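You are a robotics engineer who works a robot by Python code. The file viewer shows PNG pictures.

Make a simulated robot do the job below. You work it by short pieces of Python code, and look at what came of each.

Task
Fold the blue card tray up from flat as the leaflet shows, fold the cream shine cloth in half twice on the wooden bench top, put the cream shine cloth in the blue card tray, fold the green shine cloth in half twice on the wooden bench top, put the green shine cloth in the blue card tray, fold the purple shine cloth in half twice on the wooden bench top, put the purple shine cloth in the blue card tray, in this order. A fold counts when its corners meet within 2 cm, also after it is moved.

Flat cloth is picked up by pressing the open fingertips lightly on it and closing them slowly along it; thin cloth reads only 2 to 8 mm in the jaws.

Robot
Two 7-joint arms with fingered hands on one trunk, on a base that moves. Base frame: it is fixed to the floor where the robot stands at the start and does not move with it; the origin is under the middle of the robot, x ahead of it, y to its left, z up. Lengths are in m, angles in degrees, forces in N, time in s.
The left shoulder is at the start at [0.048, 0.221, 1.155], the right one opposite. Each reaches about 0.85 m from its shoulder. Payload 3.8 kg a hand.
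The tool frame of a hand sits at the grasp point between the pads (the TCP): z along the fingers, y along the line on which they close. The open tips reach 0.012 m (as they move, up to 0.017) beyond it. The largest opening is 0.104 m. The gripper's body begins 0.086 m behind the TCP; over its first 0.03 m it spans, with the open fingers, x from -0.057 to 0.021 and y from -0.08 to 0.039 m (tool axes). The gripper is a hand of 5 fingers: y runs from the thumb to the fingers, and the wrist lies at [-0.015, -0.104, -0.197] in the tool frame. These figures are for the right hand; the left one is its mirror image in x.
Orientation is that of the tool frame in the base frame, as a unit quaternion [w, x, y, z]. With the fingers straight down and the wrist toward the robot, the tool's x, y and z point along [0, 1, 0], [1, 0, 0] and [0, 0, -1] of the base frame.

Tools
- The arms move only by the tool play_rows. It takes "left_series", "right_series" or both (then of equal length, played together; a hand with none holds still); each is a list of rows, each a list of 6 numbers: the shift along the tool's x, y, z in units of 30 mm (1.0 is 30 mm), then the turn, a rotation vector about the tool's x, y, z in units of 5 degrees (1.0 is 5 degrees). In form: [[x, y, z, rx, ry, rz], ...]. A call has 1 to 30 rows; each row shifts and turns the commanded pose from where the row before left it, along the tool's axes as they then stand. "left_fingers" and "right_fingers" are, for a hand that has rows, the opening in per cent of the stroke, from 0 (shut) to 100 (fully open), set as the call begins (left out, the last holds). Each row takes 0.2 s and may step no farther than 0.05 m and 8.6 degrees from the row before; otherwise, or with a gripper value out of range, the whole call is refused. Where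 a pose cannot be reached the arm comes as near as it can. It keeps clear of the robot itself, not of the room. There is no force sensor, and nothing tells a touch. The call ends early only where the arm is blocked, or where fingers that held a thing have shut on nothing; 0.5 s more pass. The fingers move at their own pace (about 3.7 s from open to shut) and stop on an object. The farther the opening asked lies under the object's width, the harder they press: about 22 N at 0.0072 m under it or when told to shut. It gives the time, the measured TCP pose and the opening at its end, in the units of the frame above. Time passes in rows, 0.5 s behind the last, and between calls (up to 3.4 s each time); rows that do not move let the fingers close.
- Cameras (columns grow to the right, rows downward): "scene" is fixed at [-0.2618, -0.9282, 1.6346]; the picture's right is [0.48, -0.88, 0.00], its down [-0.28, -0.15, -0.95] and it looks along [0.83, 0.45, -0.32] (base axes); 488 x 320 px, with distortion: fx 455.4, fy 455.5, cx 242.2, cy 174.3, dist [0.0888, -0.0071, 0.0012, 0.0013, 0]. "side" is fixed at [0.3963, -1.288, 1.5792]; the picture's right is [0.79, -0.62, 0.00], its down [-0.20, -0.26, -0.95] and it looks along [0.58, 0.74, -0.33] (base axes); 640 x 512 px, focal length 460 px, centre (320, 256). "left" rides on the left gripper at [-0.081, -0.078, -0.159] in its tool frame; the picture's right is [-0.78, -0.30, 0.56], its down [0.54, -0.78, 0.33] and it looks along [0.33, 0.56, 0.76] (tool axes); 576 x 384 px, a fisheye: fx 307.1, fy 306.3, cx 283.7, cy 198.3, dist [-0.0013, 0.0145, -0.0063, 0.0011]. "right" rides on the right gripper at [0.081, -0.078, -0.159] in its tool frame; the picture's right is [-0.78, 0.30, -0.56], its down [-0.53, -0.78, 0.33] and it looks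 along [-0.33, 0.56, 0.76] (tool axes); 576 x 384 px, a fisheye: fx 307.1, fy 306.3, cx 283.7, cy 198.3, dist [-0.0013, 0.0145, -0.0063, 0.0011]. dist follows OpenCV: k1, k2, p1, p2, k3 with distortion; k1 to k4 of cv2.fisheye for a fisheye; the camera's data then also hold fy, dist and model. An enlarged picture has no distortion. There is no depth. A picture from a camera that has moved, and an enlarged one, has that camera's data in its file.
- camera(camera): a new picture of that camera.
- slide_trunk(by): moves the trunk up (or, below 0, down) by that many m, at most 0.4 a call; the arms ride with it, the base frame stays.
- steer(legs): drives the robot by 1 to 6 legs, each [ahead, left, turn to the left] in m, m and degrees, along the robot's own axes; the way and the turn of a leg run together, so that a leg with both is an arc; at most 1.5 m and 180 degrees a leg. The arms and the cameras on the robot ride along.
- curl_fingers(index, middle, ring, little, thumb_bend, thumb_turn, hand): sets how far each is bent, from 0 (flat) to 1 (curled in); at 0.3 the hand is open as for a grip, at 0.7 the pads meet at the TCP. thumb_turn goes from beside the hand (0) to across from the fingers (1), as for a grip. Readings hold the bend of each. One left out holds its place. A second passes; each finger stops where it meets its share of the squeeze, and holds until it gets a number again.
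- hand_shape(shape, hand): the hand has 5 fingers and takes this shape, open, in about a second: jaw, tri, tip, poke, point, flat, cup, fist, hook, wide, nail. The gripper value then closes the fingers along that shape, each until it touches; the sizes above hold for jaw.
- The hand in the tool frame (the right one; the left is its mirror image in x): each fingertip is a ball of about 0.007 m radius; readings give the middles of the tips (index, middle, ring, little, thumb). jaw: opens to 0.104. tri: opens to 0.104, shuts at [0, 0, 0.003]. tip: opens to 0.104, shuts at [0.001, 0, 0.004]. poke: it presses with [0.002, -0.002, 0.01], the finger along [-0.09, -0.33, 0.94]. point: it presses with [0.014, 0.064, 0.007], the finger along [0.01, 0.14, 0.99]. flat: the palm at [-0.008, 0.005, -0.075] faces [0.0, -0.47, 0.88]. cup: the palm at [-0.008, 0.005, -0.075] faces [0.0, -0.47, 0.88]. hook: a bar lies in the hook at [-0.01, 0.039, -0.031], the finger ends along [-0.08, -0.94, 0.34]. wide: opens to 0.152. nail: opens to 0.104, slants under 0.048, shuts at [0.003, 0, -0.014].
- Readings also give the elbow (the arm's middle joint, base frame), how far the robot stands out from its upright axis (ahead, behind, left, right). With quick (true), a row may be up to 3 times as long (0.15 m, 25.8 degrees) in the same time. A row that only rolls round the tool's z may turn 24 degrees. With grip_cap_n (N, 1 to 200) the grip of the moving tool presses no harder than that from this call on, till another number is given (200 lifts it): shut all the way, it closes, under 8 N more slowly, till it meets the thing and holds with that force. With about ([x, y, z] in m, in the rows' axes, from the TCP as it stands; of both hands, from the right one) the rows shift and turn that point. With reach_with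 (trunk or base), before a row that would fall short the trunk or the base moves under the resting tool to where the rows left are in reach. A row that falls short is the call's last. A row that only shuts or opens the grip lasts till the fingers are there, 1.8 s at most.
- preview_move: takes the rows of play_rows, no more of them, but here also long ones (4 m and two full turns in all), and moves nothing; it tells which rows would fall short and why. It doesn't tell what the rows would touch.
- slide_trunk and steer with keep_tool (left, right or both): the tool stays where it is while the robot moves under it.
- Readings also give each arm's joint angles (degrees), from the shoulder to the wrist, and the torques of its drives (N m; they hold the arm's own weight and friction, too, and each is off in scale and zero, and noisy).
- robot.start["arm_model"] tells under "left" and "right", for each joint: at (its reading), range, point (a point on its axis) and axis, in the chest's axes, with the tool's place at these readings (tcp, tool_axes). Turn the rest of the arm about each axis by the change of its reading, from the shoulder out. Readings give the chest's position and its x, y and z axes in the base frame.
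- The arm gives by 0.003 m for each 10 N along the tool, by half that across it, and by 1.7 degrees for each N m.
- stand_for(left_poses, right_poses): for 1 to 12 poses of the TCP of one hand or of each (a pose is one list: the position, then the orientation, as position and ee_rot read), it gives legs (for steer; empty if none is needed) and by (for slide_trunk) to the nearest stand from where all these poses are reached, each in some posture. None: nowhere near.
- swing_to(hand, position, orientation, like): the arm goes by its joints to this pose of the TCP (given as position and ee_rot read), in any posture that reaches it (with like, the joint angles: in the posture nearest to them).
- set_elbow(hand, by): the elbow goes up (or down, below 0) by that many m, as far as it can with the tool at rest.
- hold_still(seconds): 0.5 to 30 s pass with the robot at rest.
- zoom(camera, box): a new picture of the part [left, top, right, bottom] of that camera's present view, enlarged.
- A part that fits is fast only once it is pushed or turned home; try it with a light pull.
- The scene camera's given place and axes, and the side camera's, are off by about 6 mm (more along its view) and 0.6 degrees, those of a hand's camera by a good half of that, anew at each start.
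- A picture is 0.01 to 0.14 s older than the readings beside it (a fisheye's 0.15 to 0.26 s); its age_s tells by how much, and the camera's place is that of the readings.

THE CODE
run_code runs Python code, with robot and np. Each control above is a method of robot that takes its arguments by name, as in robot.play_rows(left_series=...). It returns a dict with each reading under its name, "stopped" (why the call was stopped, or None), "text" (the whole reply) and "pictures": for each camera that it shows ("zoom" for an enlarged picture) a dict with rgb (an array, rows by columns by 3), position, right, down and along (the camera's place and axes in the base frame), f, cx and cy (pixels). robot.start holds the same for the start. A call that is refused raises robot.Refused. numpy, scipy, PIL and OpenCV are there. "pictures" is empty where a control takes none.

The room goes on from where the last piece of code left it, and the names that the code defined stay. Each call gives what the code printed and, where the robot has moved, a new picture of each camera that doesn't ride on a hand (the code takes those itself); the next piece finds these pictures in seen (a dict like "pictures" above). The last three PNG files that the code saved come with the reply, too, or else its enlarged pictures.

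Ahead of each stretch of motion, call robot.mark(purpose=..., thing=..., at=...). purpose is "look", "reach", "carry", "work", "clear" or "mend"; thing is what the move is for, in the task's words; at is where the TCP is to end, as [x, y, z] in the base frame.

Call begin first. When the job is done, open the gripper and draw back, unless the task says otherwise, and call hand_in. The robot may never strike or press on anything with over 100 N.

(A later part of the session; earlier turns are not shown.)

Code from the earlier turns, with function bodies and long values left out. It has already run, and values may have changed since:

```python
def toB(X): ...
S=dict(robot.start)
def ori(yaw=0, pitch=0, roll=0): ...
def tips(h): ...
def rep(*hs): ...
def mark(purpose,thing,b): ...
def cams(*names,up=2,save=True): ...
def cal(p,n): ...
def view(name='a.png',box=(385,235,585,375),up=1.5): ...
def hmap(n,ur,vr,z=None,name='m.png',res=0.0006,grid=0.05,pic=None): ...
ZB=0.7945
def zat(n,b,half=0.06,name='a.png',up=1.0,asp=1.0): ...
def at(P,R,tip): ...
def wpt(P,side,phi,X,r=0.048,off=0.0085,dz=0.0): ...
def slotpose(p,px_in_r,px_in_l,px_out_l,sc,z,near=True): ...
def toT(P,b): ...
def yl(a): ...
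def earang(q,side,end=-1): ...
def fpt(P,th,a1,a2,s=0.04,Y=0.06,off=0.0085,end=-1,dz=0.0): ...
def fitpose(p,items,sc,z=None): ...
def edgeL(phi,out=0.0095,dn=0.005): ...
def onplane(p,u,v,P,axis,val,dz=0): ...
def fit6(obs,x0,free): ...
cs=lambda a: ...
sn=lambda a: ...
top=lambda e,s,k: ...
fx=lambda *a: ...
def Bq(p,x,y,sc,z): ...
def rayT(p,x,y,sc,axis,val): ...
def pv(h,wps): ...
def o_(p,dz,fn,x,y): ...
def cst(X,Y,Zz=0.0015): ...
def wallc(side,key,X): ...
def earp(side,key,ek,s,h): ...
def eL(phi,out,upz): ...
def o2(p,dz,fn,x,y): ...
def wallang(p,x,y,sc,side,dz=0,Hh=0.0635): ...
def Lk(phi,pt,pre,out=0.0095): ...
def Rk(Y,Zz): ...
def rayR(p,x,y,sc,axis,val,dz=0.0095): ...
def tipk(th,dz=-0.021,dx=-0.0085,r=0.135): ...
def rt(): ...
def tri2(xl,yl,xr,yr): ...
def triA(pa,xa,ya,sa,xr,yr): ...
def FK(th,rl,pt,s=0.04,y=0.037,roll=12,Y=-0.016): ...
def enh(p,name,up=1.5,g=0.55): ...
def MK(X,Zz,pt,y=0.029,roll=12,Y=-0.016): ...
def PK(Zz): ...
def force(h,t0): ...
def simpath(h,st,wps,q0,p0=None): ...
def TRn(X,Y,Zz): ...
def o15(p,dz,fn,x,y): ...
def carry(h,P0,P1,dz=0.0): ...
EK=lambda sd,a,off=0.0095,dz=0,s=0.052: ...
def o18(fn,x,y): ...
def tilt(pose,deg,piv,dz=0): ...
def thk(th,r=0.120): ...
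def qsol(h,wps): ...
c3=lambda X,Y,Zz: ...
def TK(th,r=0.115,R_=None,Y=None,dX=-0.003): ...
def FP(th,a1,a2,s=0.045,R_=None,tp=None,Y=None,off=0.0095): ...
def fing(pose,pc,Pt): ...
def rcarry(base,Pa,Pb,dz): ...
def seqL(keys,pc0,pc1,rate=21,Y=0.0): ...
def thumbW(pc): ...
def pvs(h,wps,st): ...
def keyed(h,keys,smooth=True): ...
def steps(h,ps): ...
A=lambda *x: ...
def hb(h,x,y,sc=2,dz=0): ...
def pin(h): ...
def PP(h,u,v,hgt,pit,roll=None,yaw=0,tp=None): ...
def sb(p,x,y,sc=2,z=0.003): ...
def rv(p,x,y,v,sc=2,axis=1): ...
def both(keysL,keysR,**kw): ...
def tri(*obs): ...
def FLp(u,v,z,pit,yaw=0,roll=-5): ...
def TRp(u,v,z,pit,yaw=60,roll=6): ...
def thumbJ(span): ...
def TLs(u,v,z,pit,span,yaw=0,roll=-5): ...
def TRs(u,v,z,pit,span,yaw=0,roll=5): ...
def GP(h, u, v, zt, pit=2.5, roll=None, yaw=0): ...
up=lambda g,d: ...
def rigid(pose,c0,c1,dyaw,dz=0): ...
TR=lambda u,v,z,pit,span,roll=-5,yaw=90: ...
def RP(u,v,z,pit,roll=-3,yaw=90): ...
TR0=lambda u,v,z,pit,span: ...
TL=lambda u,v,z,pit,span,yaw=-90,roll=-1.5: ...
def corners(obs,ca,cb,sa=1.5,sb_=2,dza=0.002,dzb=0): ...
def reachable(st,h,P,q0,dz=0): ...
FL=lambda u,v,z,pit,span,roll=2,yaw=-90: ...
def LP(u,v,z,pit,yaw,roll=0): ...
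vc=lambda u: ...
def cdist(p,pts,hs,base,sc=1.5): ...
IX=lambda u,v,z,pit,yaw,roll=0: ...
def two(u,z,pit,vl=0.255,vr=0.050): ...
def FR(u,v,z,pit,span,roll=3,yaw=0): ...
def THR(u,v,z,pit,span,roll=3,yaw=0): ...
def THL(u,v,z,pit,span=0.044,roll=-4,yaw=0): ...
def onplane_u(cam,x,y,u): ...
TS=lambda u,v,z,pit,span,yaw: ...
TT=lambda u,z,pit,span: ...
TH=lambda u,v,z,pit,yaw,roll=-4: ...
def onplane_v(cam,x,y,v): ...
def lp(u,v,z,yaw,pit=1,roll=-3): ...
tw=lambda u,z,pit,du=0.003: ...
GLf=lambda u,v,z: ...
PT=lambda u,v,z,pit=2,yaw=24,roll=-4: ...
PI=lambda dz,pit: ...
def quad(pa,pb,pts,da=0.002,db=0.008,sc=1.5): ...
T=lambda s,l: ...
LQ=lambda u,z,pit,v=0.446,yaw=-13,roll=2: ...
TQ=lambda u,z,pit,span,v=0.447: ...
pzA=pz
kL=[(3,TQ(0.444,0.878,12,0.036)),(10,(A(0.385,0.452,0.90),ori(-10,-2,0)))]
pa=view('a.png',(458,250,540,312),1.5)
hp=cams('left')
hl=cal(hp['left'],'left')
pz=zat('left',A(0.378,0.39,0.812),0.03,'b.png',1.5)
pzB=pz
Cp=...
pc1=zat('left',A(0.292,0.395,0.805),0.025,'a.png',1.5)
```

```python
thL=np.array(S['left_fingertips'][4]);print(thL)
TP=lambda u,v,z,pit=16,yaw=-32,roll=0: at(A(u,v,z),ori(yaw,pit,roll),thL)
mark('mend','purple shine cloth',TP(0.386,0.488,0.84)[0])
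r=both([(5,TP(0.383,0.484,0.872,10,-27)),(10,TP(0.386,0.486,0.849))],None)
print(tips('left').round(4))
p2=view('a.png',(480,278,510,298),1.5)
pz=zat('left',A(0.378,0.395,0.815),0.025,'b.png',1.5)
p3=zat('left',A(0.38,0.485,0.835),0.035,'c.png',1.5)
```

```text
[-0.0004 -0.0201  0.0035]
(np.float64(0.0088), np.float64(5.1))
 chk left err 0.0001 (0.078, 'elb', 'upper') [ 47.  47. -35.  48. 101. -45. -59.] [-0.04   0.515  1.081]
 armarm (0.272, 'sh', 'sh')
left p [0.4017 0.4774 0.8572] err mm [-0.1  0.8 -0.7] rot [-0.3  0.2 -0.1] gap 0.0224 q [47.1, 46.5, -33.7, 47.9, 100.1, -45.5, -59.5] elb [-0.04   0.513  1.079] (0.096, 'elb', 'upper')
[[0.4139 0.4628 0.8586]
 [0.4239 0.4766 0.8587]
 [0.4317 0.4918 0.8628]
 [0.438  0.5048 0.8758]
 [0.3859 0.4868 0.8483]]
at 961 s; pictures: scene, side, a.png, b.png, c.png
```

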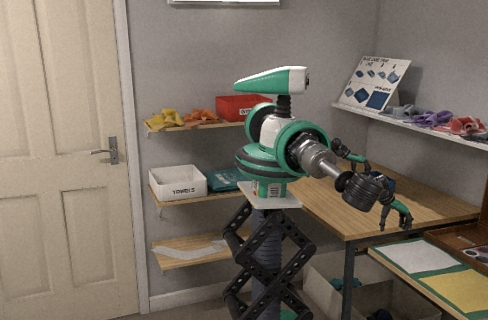

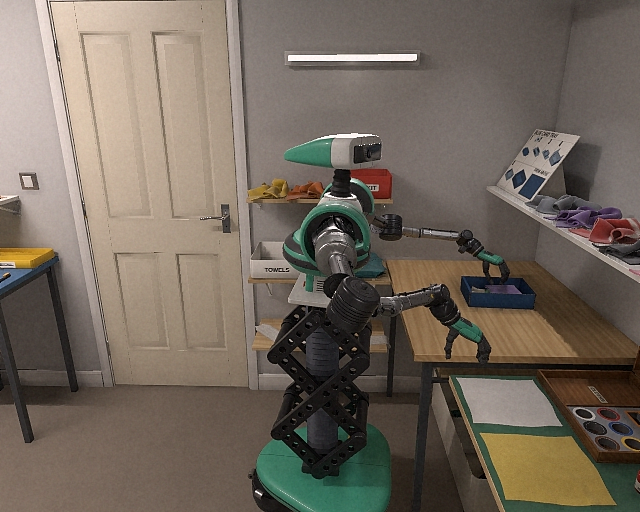

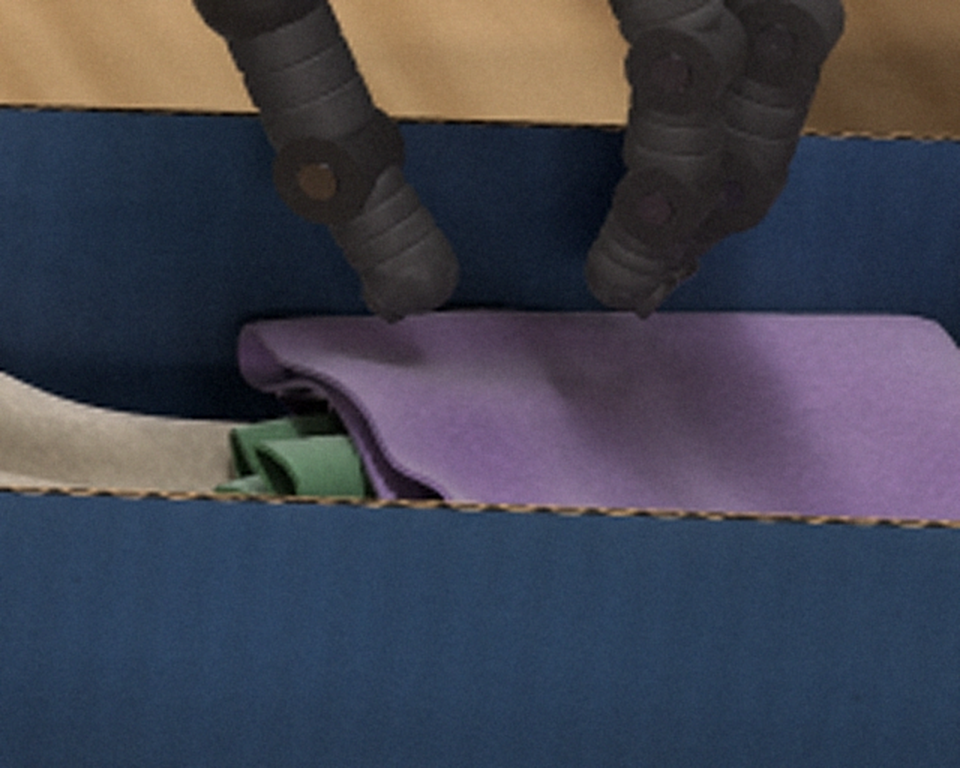

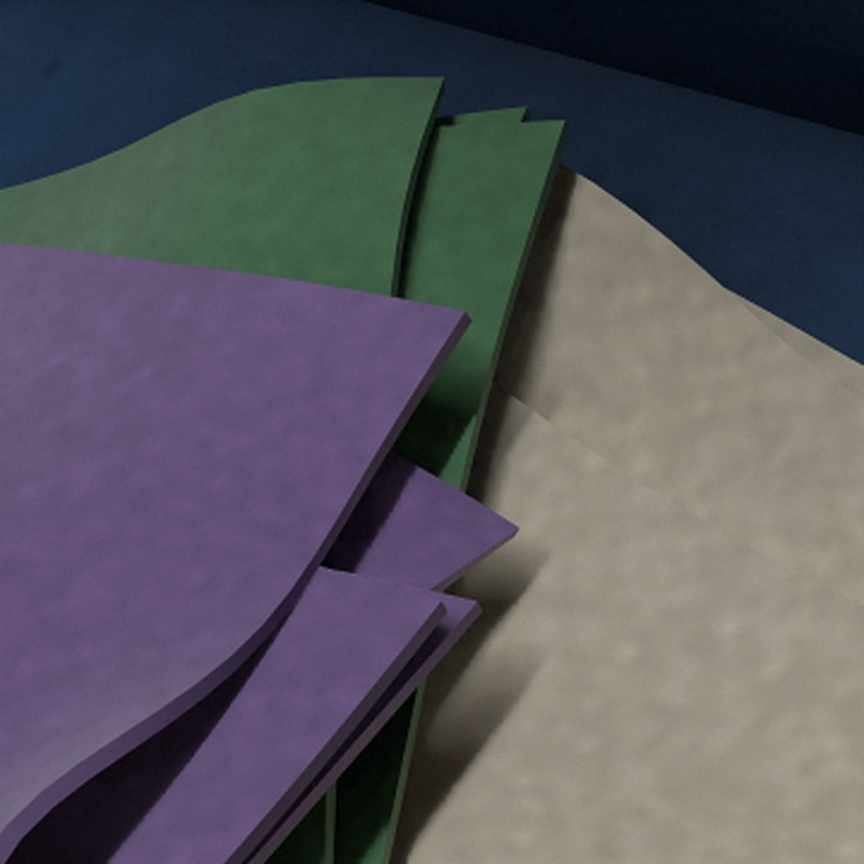

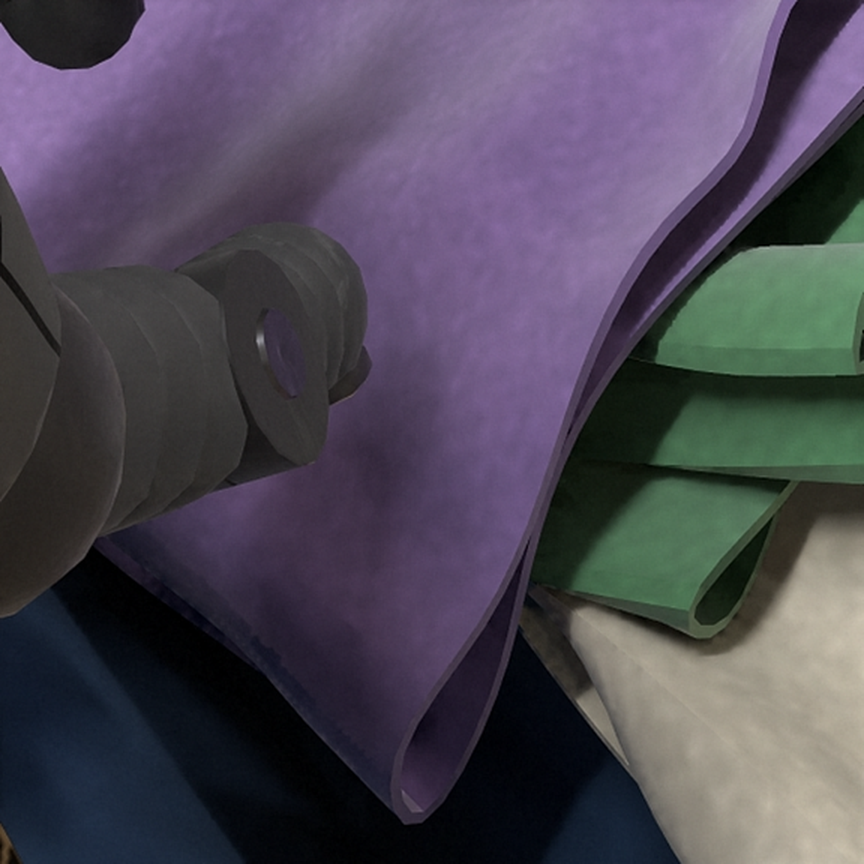

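```python
rep()
pz=zat('left',A(0.378,0.395,0.815),0.025,'b.png',1.5)
view('a.png',(458,250,540,312),1.5)
```

```text
left p [0.4017 0.4774 0.8572] err mm [-0.1  0.8 -0.7] rot [-0.3  0.2 -0.1] gap 0.0224 q [47.1, 46.5, -33.7, 47.9, 100.1, -45.5, -59.5] elb [-0.04   0.513  1.079] (0.096, 'elb', 'upper')
right p [ 0.1102 -0.1399  0.8857] err mm [0.2 0.1 0. ] rot [0.2 0.1 0.1] gap 0.0723 q [46.6, 76.6, -67.7, 132.1, 34.3, -55.7, 63.7] elb [-0.22  -0.394  1.156] (0.203, 'palm2', 'bench')
at 961 s; pictures: b.png, a.png
```

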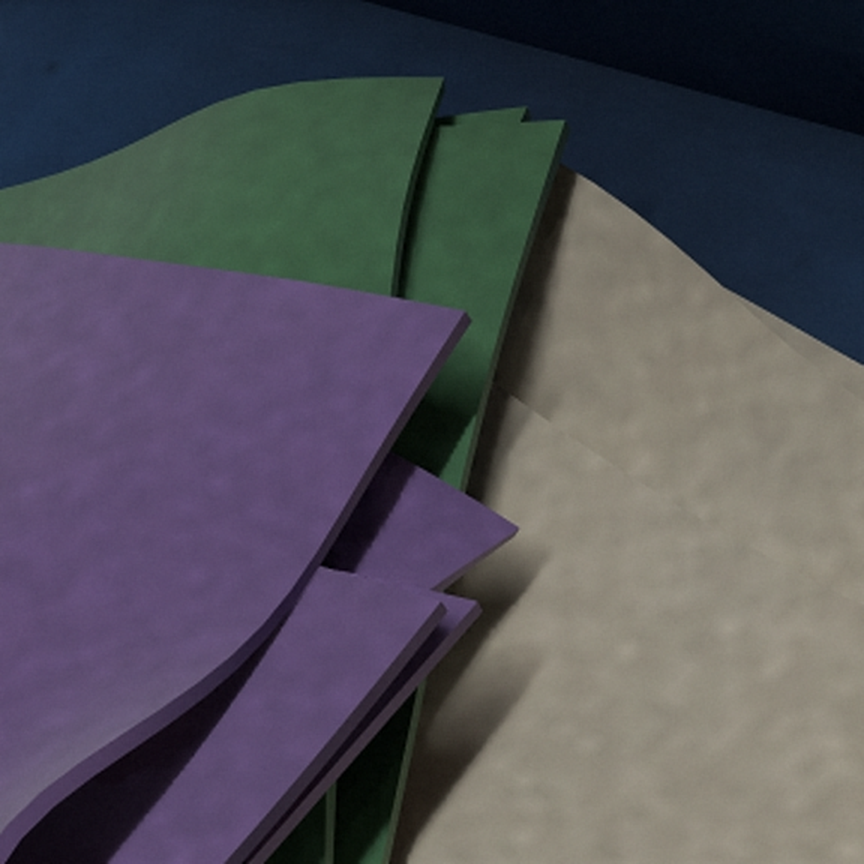

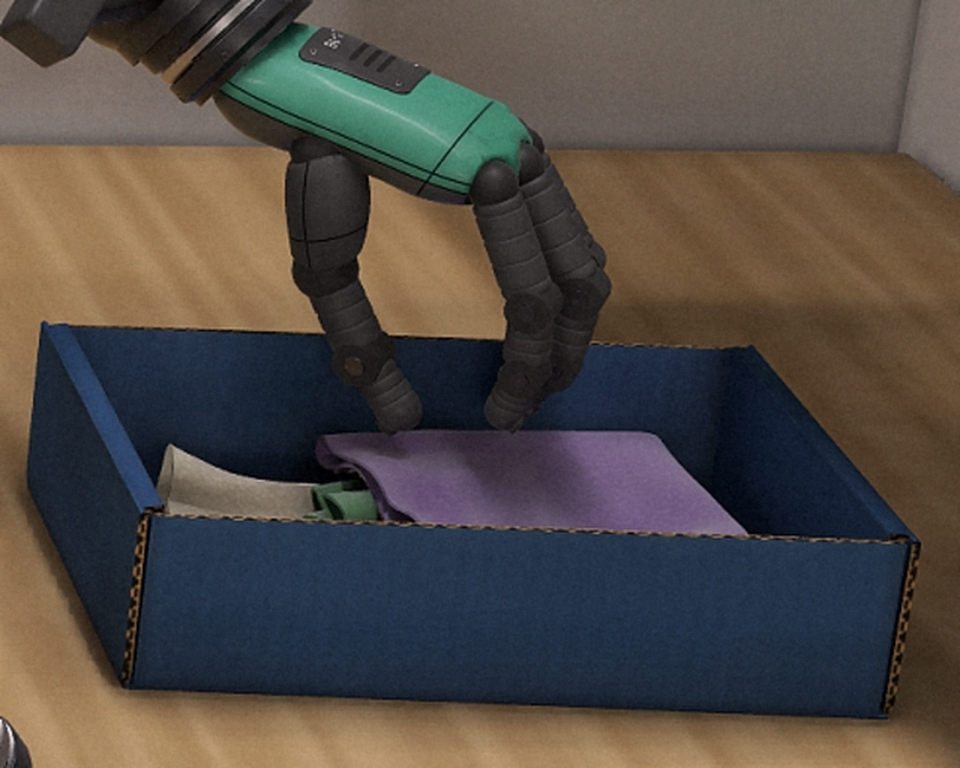

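```python
cdist(pz,{'RB':(468,313),'RT':(443,604),'LT':(478,603),'LB':(517,528)},[0.006,0.004,0.002,0.0],0.8135)
print(tips('left'))
mark('mend','purple shine cloth',TP(0.384,0.494,0.840)[0])
r=both([(3,TP(0.386,0.486,0.840))],None)
rep(); print(tips('left'))
pz=zat('left',A(0.378,0.395,0.815),0.025,'b.png',1.5)
view('a.png',(480,278,510,298),1.5)
p=cams('left') if False else None
```

```text
RB [0.3764 0.388  0.8195]
RT [0.3676 0.4065 0.8175]
LT [0.3669 0.4048 0.8155]
LB [0.3688 0.3985 0.8135]
{'RBRT': (0.0205, 0.0204), 'RBLT': (0.0197, 0.0193), 'RBLB': (0.0142, 0.0129), 'RTLT': (0.0026, 0.0017), 'RTLB': (0.009, 0.0081), 'LTLB': (0.007, 0.0067)}
[[0.4139 0.4628 0.8586]
 [0.4239 0.4766 0.8587]
 [0.4317 0.4918 0.8628]
 [0.438  0.5048 0.8758]
 [0.3859 0.4868 0.8483]]
(np.float64(0.0039), np.float64(0.0))
 chk left err 0.0001 (0.097, 'elb', 'upper') [ 47.  46. -34.  47. 100. -45. -61.] [-0.038  0.51   1.076]
 armarm (0.272, 'sh', 'sh')
left p [0.4019 0.4771 0.8486] err mm [ 0.1  0.5 -0.3] rot [-0.2  0.2 -0.1] gap 0.0224 q [47.2, 45.4, -33.4, 46.0, 100.3, -45.4, -61.3] elb [-0.037  0.509  1.077] (0.101, 'elb', 'upper')
left p [0.4019 0.4771 0.8486] err mm [ 0.1  0.5 -0.3] rot [-0.2  0.2 -0.1] gap 0.0224 q [47.2, 45.4, -33.4, 46.0, 100.3, -45.4, -61.3] elb [-0.037  0.509  1.077] (0.101, 'elb', 'upper')
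right p [ 0.1101 -0.1399  0.8857] err mm [0.1 0.1 0. ] rot [0.2 0.1 0.1] gap 0.0723 q [46.6, 76.6, -67.7, 132.1, 34.3, -55.7, 63.7] elb [-0.22  -0.394  1.156] (0.203, 'palm2', 'bench')
[[0.4141 0.4624 0.8499]
 [0.4241 0.4762 0.8501]
 [0.4319 0.4914 0.8542]
 [0.4382 0.5044 0.8672]
 [0.3861 0.4864 0.8397]]
at 962 s; pictures: scene, side, b.png, a.png
```

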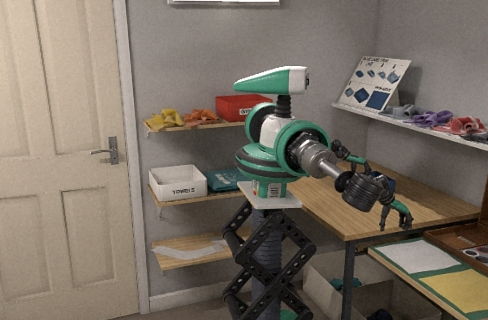

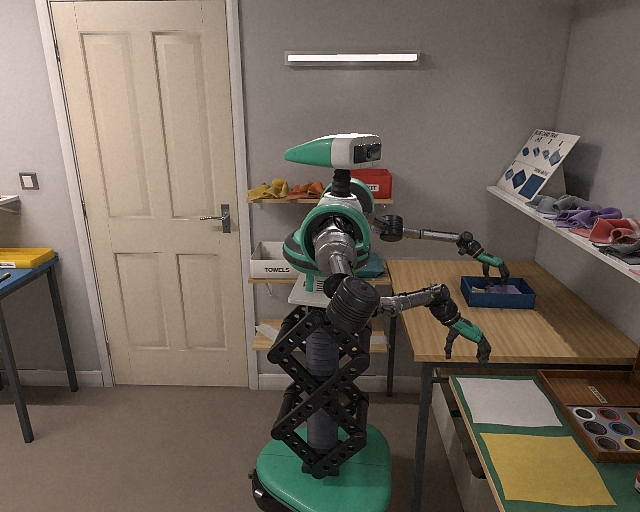

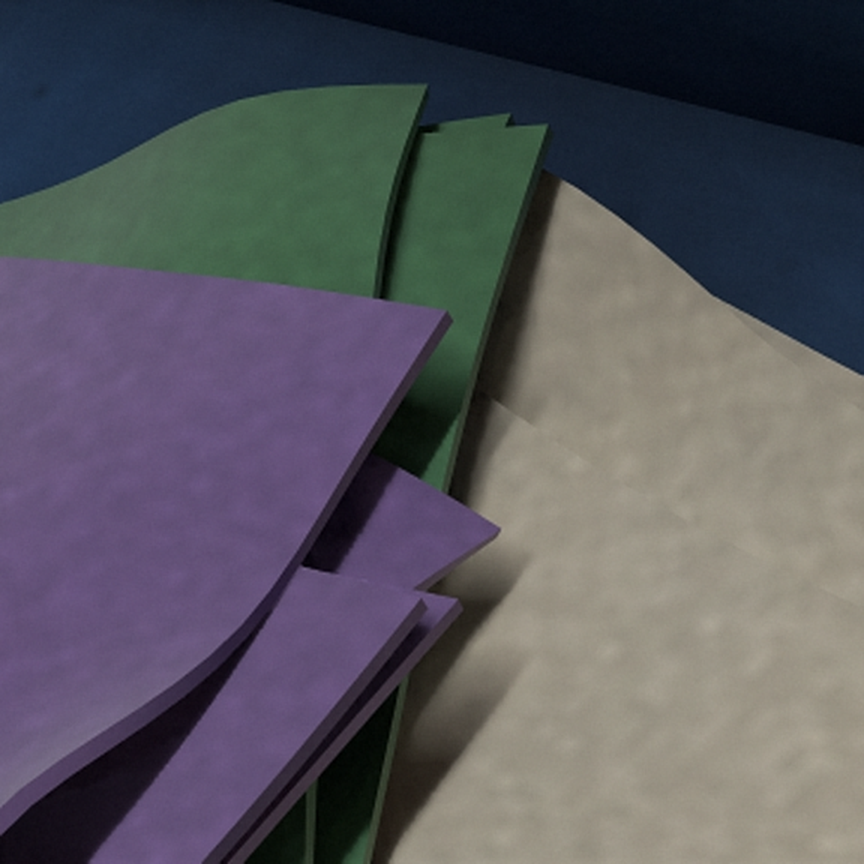

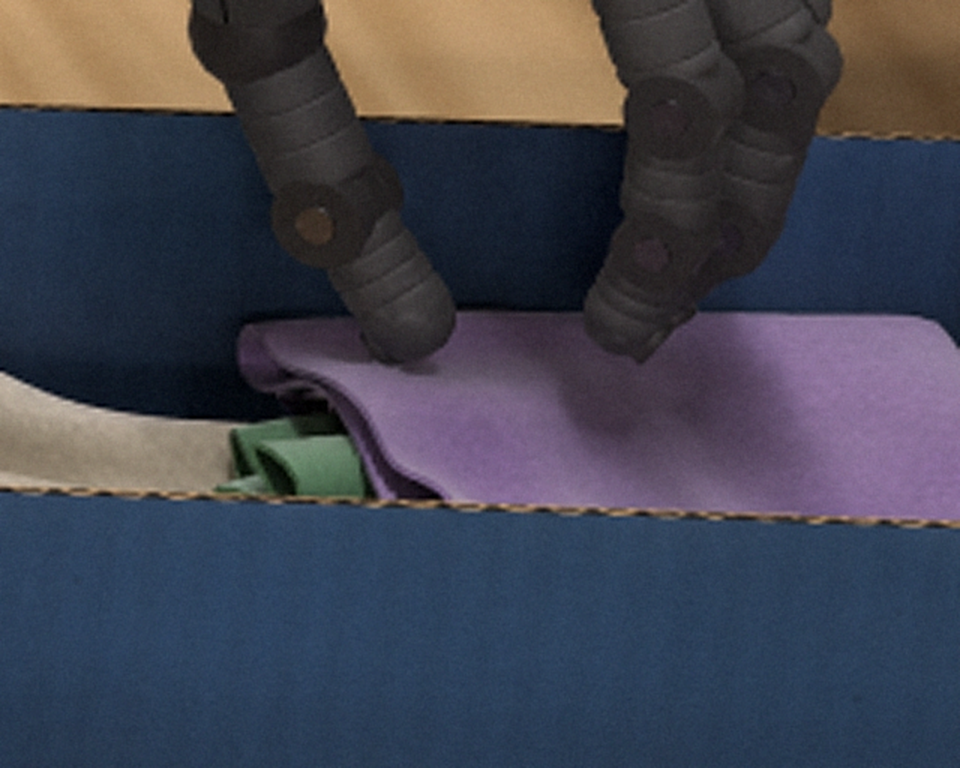

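```python
cdist(pz,{'RB':(450,312),'RT':(421,599),'LT':(458,599),'LB':(499,528)},[0.006,0.004,0.002,0.0],0.8135)
r=both([(5,TP(0.384,0.494,0.839))],None)
rep(); print(tips('left'))
pz=zat('left',A(0.378,0.395,0.815),0.025,'b.png',1.5)
view('a.png',(480,278,510,298),1.5)
```

```text
RB [0.3775 0.3881 0.8195]
RT [0.3689 0.4063 0.8175]
LT [0.3681 0.4047 0.8155]
LB [0.3699 0.3985 0.8135]
{'RBRT': (0.0202, 0.0201), 'RBLT': (0.0194, 0.019), 'RBLB': (0.0142, 0.0129), 'RTLT': (0.0027, 0.0018), 'RTLB': (0.0088, 0.0078), 'LTLB': (0.0067, 0.0064)}
(np.float64(0.0022), np.float64(0.0))
 chk left err 0.0 (0.099, 'elb', 'upper') [ 47.  46. -33.  45. 101. -46. -63.] [-0.038  0.511  1.077]
 armarm (0.272, 'sh', 'sh')
left p [0.4003 0.4848 0.8472] err mm [ 0.5  0.2 -0.7] rot [-0.2  0.2 -0.1] gap 0.0224 q [47.3, 45.3, -32.7, 44.6, 100.9, -46.2, -62.9] elb [-0.036  0.509  1.077] (0.101, 'elb', 'upper')
left p [0.4003 0.4848 0.8472] err mm [ 0.5  0.2 -0.7] rot [-0.2  0.2 -0.1] gap 0.0224 q [47.3, 45.3, -32.7, 44.6, 100.9, -46.2, -62.9] elb [-0.036  0.509  1.077] (0.101, 'elb', 'upper')
right p [ 0.1101 -0.1399  0.8858] err mm [0.1 0.1 0.1] rot [0.2 0.1 0.1] gap 0.0723 q [46.6, 76.6, -67.7, 132.1, 34.3, -55.7, 63.7] elb [-0.22  -0.394  1.156] (0.203, 'palm2', 'bench')
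[[0.4125 0.4702 0.8485]
 [0.4226 0.484  0.8487]
 [0.4303 0.4992 0.8528]
 [0.4367 0.5122 0.8658]
 [0.3845 0.4942 0.8383]]
at 964 s; pictures: scene, side, b.png, a.png
```

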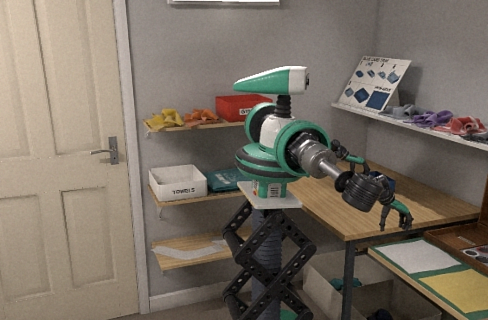

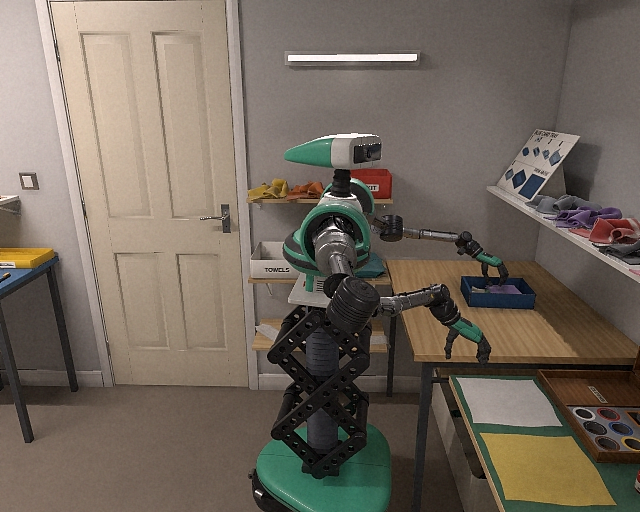

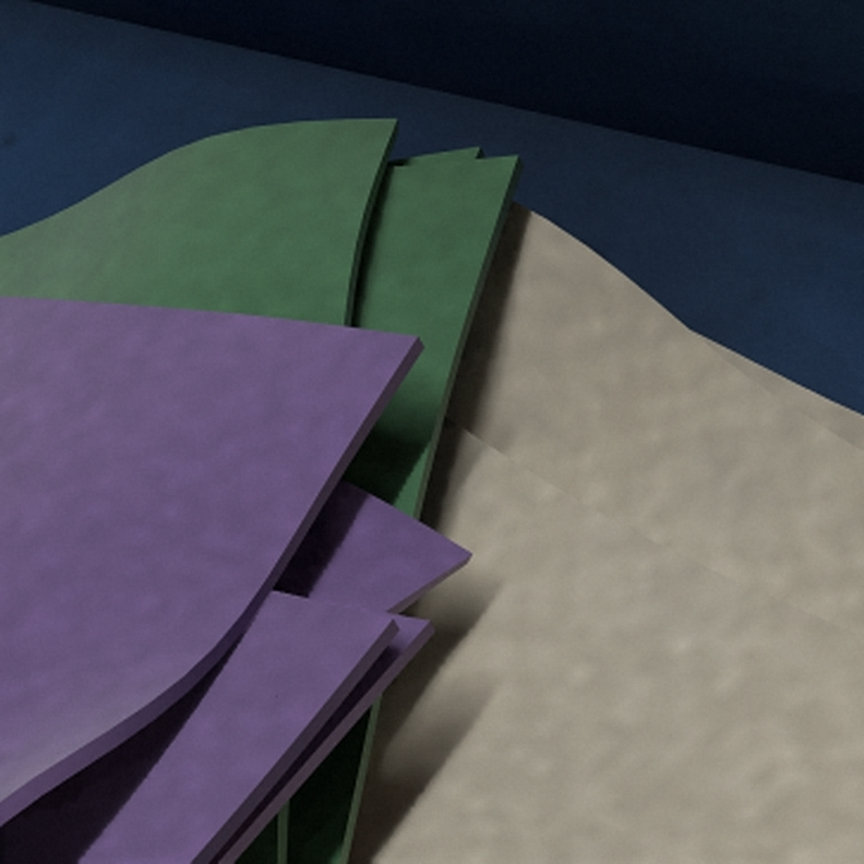

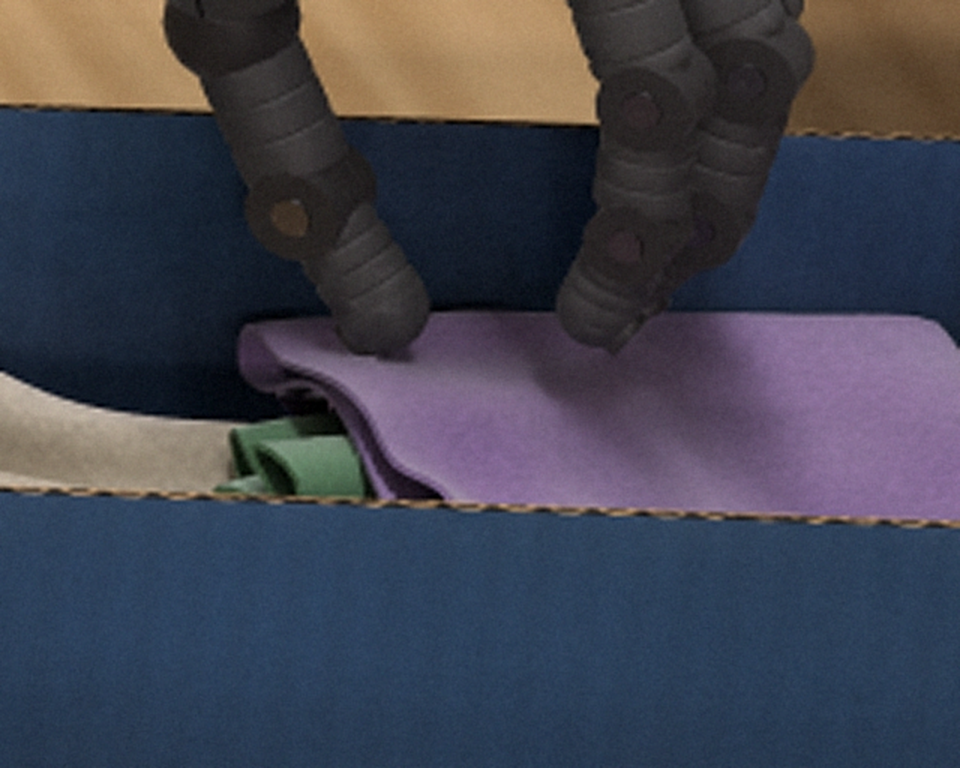

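```python
pt=zat('left',A(0.3845,0.494,0.832),0.025,'b.png',1.5)
ps=view('a.png',(486,282,498,291),1.5)
pw=zat('left',A(0.40,0.46,0.83),0.09,'c.png',1.5)
```

```text
at 964 s; pictures: b.png, a.png, c.png
```

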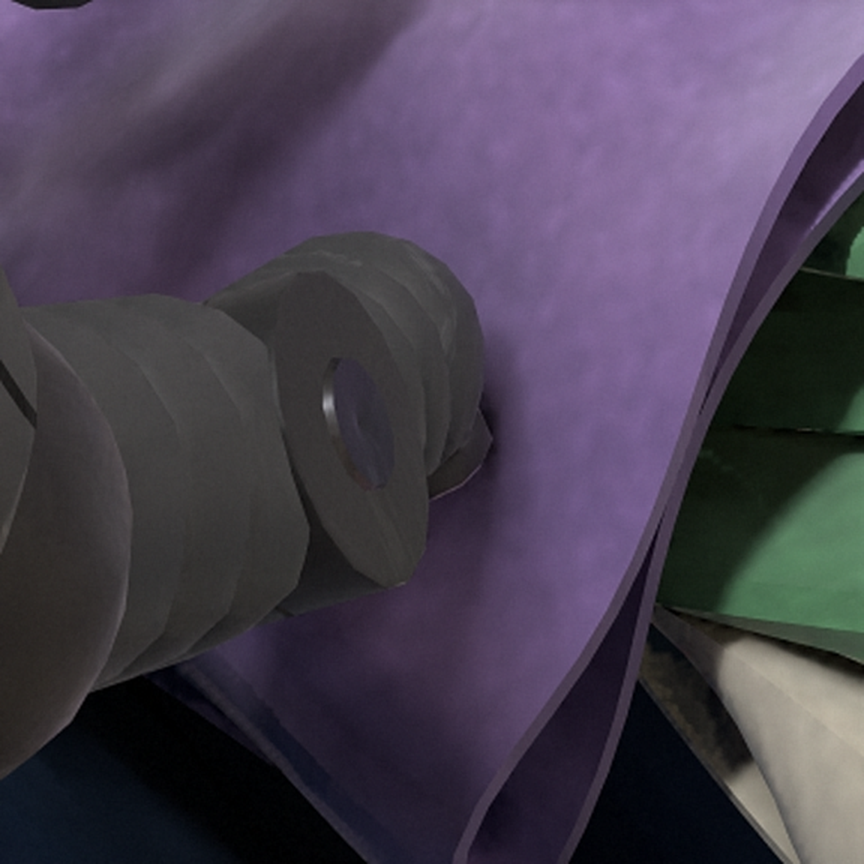

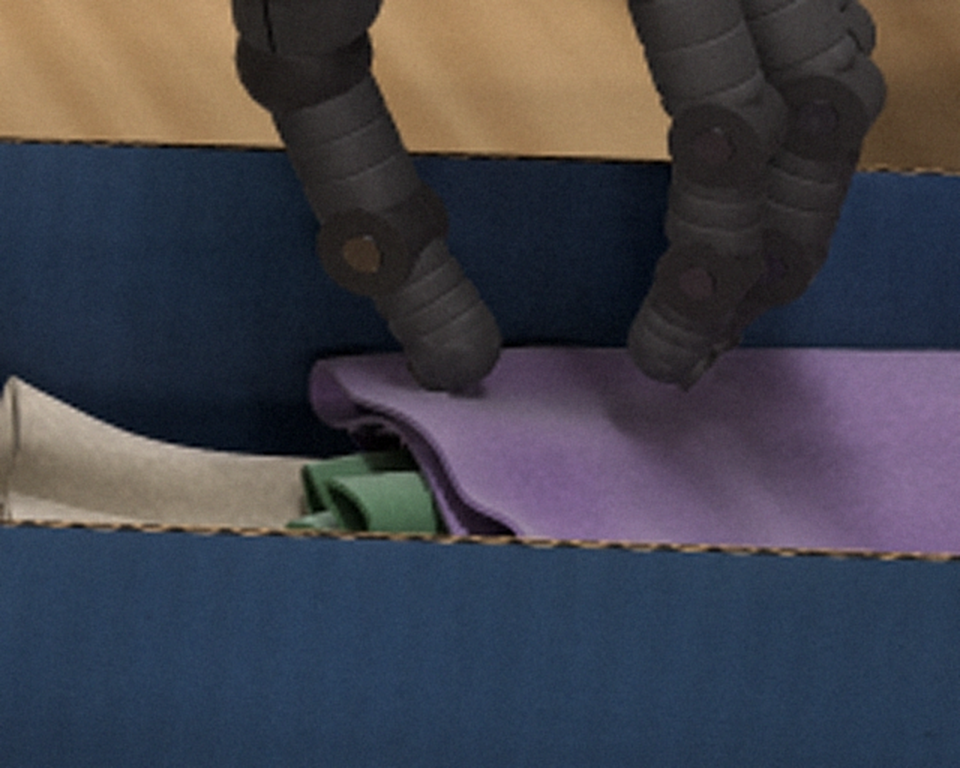

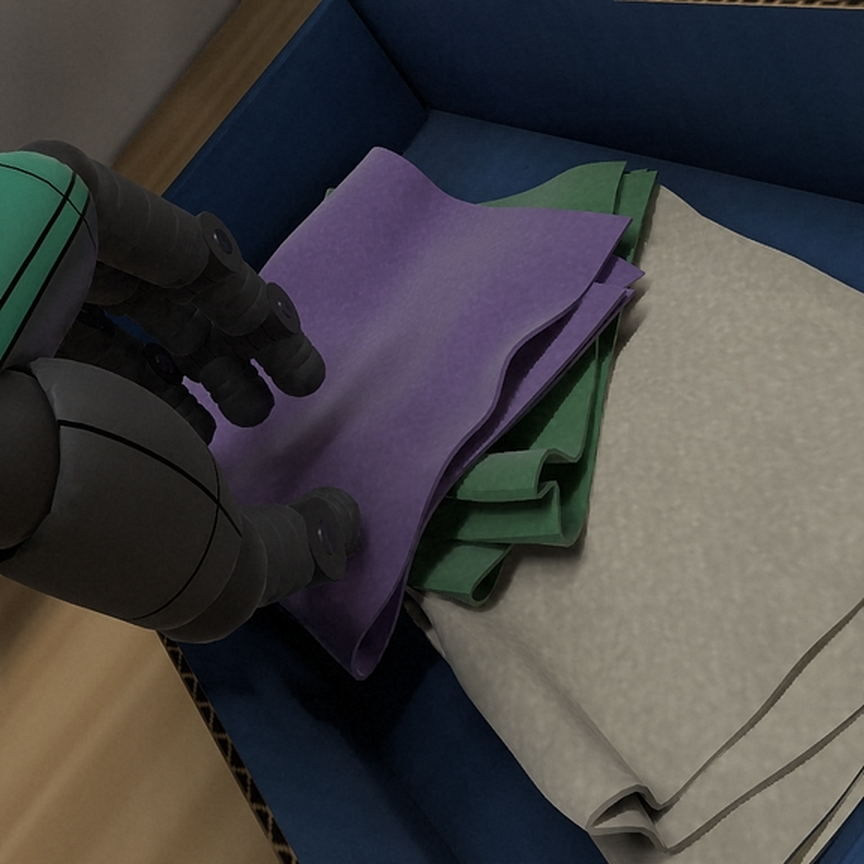

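```python
r=both([(2,TP(0.386,0.4865,0.8395)),(4,TP(0.386,0.4845,0.8355))],None)
print(tips('left'))
pz=zat('left',A(0.378,0.395,0.815),0.025,'b.png',1.5)
ps=view('a.png',(486,282,498,291),1.5)
pw=zat('left',A(0.40,0.46,0.83),0.09,'c.png',1.5)
```

```text
(np.float64(0.004), np.float64(0.0))
 chk left err 0.0 (0.098, 'palm2', 'bench') [ 47.  45. -33.  46. 100. -45. -62.] [-0.038  0.508  1.075]
 armarm (0.272, 'sh', 'sh')
left p [0.4015 0.4756 0.8441] err mm [-0.2  0.5 -0.3] rot [-0.2  0.2 -0.1] gap 0.0224 q [46.9, 44.8, -33.1, 45.5, 100.1, -45.2, -61.8] elb [-0.037  0.507  1.075] (0.097, 'palm2', 'bench')
[[0.4138 0.461  0.8454]
 [0.4238 0.4748 0.8456]
 [0.4316 0.49   0.8497]
 [0.4379 0.503  0.8627]
 [0.3857 0.485  0.8352]]
at 965 s; pictures: scene, side, b.png, a.png, c.png
```

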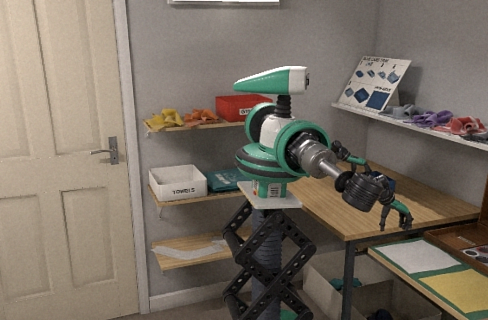

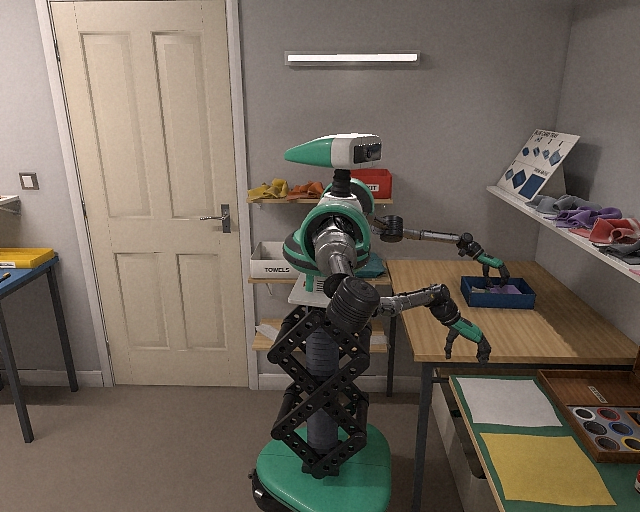

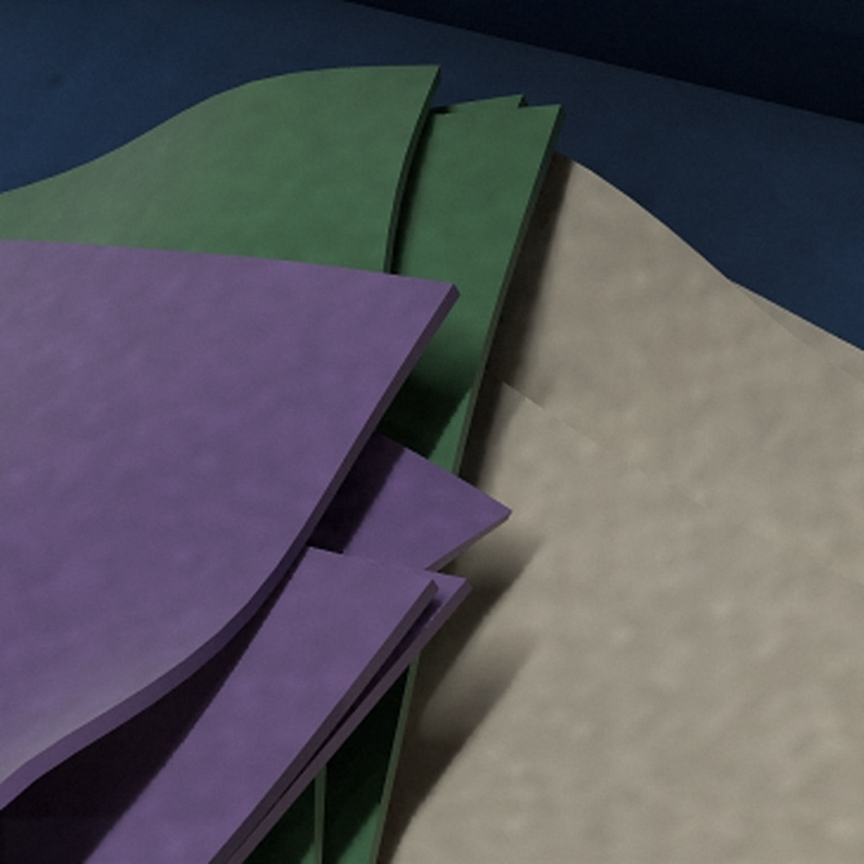

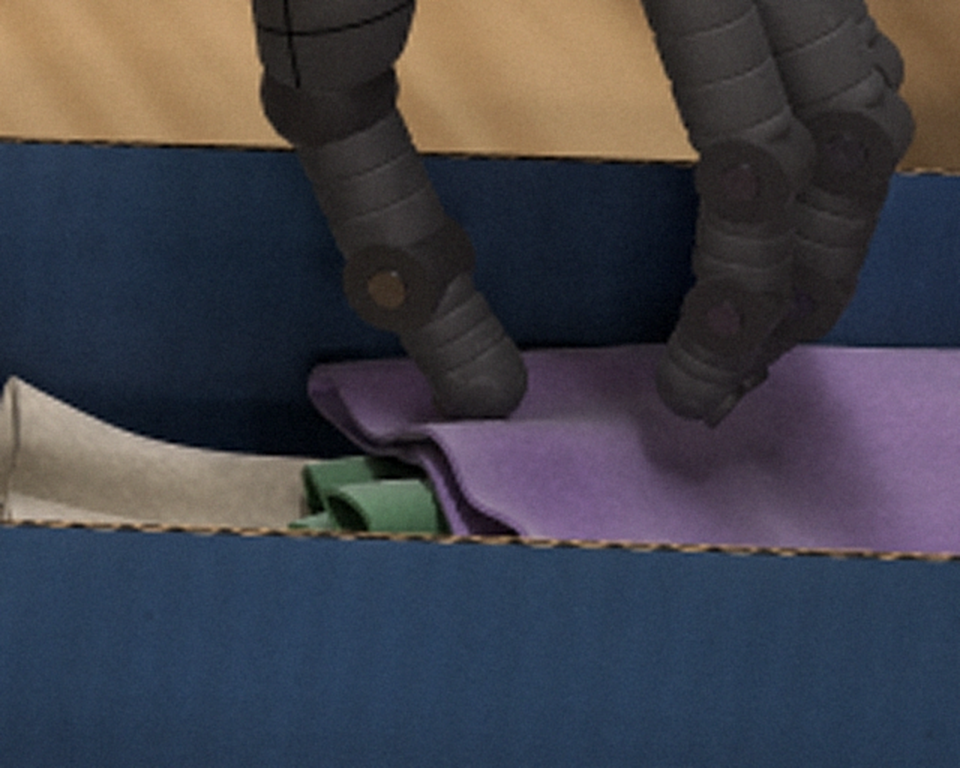

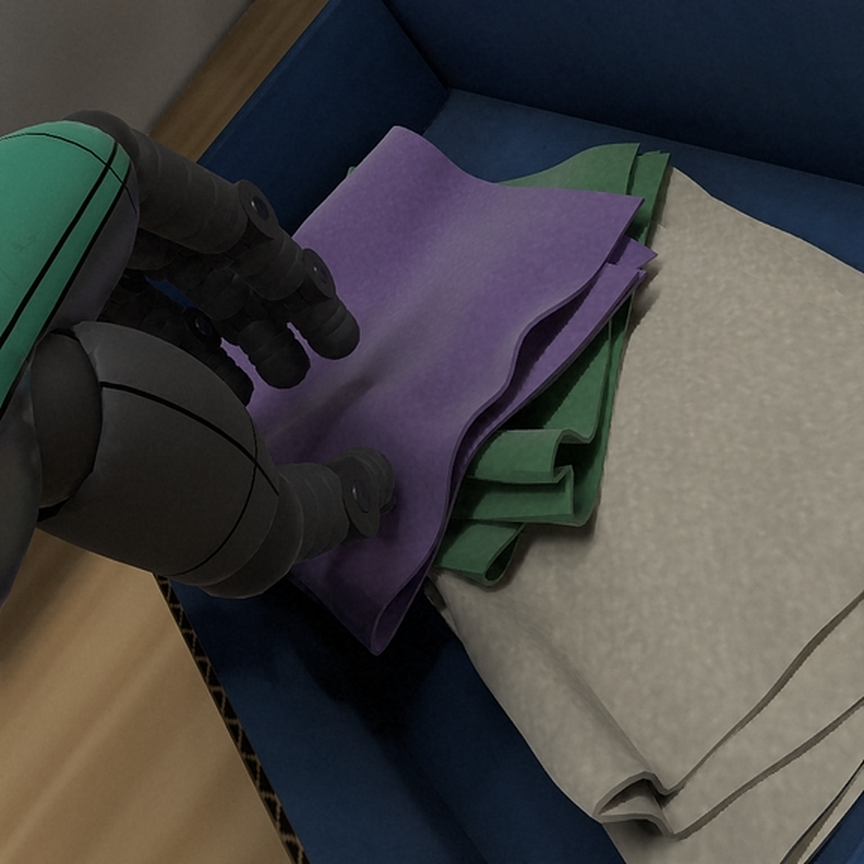

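```python
cdist(pz,{'RB':(457,284),'RT':(436,581),'LT':(469,578),'LB':(510,511)},[0.006,0.004,0.002,0.0],0.8135)
r=both([(5,TP(0.3845,0.4925,0.835,yaw=-34))],None)
print(tips('left'))
pz=zat('left',A(0.378,0.395,0.815),0.025,'b.png',1.5)
ps=view('a.png',(486,282,498,291),1.5)
pw=zat('left',A(0.40,0.46,0.83),0.09,'c.png',1.5)
```

```text
RB [0.3781 0.3864 0.8195]
RT [0.3686 0.4051 0.8175]
LT [0.3682 0.4034 0.8155]
LB [0.3699 0.3975 0.8135]
{'RBRT': (0.021, 0.0209), 'RBLT': (0.02, 0.0196), 'RBLB': (0.015, 0.0138), 'RTLT': (0.0026, 0.0017), 'RTLB': (0.0087, 0.0077), 'LTLB': (0.0064, 0.0061)}
(np.float64(0.002), np.float64(0.5))
 chk left err 0.0001 (0.097, 'palm2', 'bench') [ 48.  44. -32.  42. 102. -48. -67.] [-0.032  0.504  1.077]
 armarm (0.272, 'sh', 'sh')
left p [0.3999 0.4833 0.8428] err mm [-0.   0.7 -1.1] rot [-0.1  0.3  0. ] gap 0.0224 q [48.4, 43.8, -32.0, 41.4, 101.5, -48.2, -66.7] elb [-0.031  0.504  1.077] (0.096, 'palm2', 'bench')
[[0.4117 0.4683 0.8441]
 [0.4221 0.4817 0.8443]
 [0.4304 0.4967 0.8484]
 [0.4372 0.5094 0.8614]
 [0.3844 0.4932 0.8339]]
at 966 s; pictures: scene, side, b.png, a.png, c.png
```

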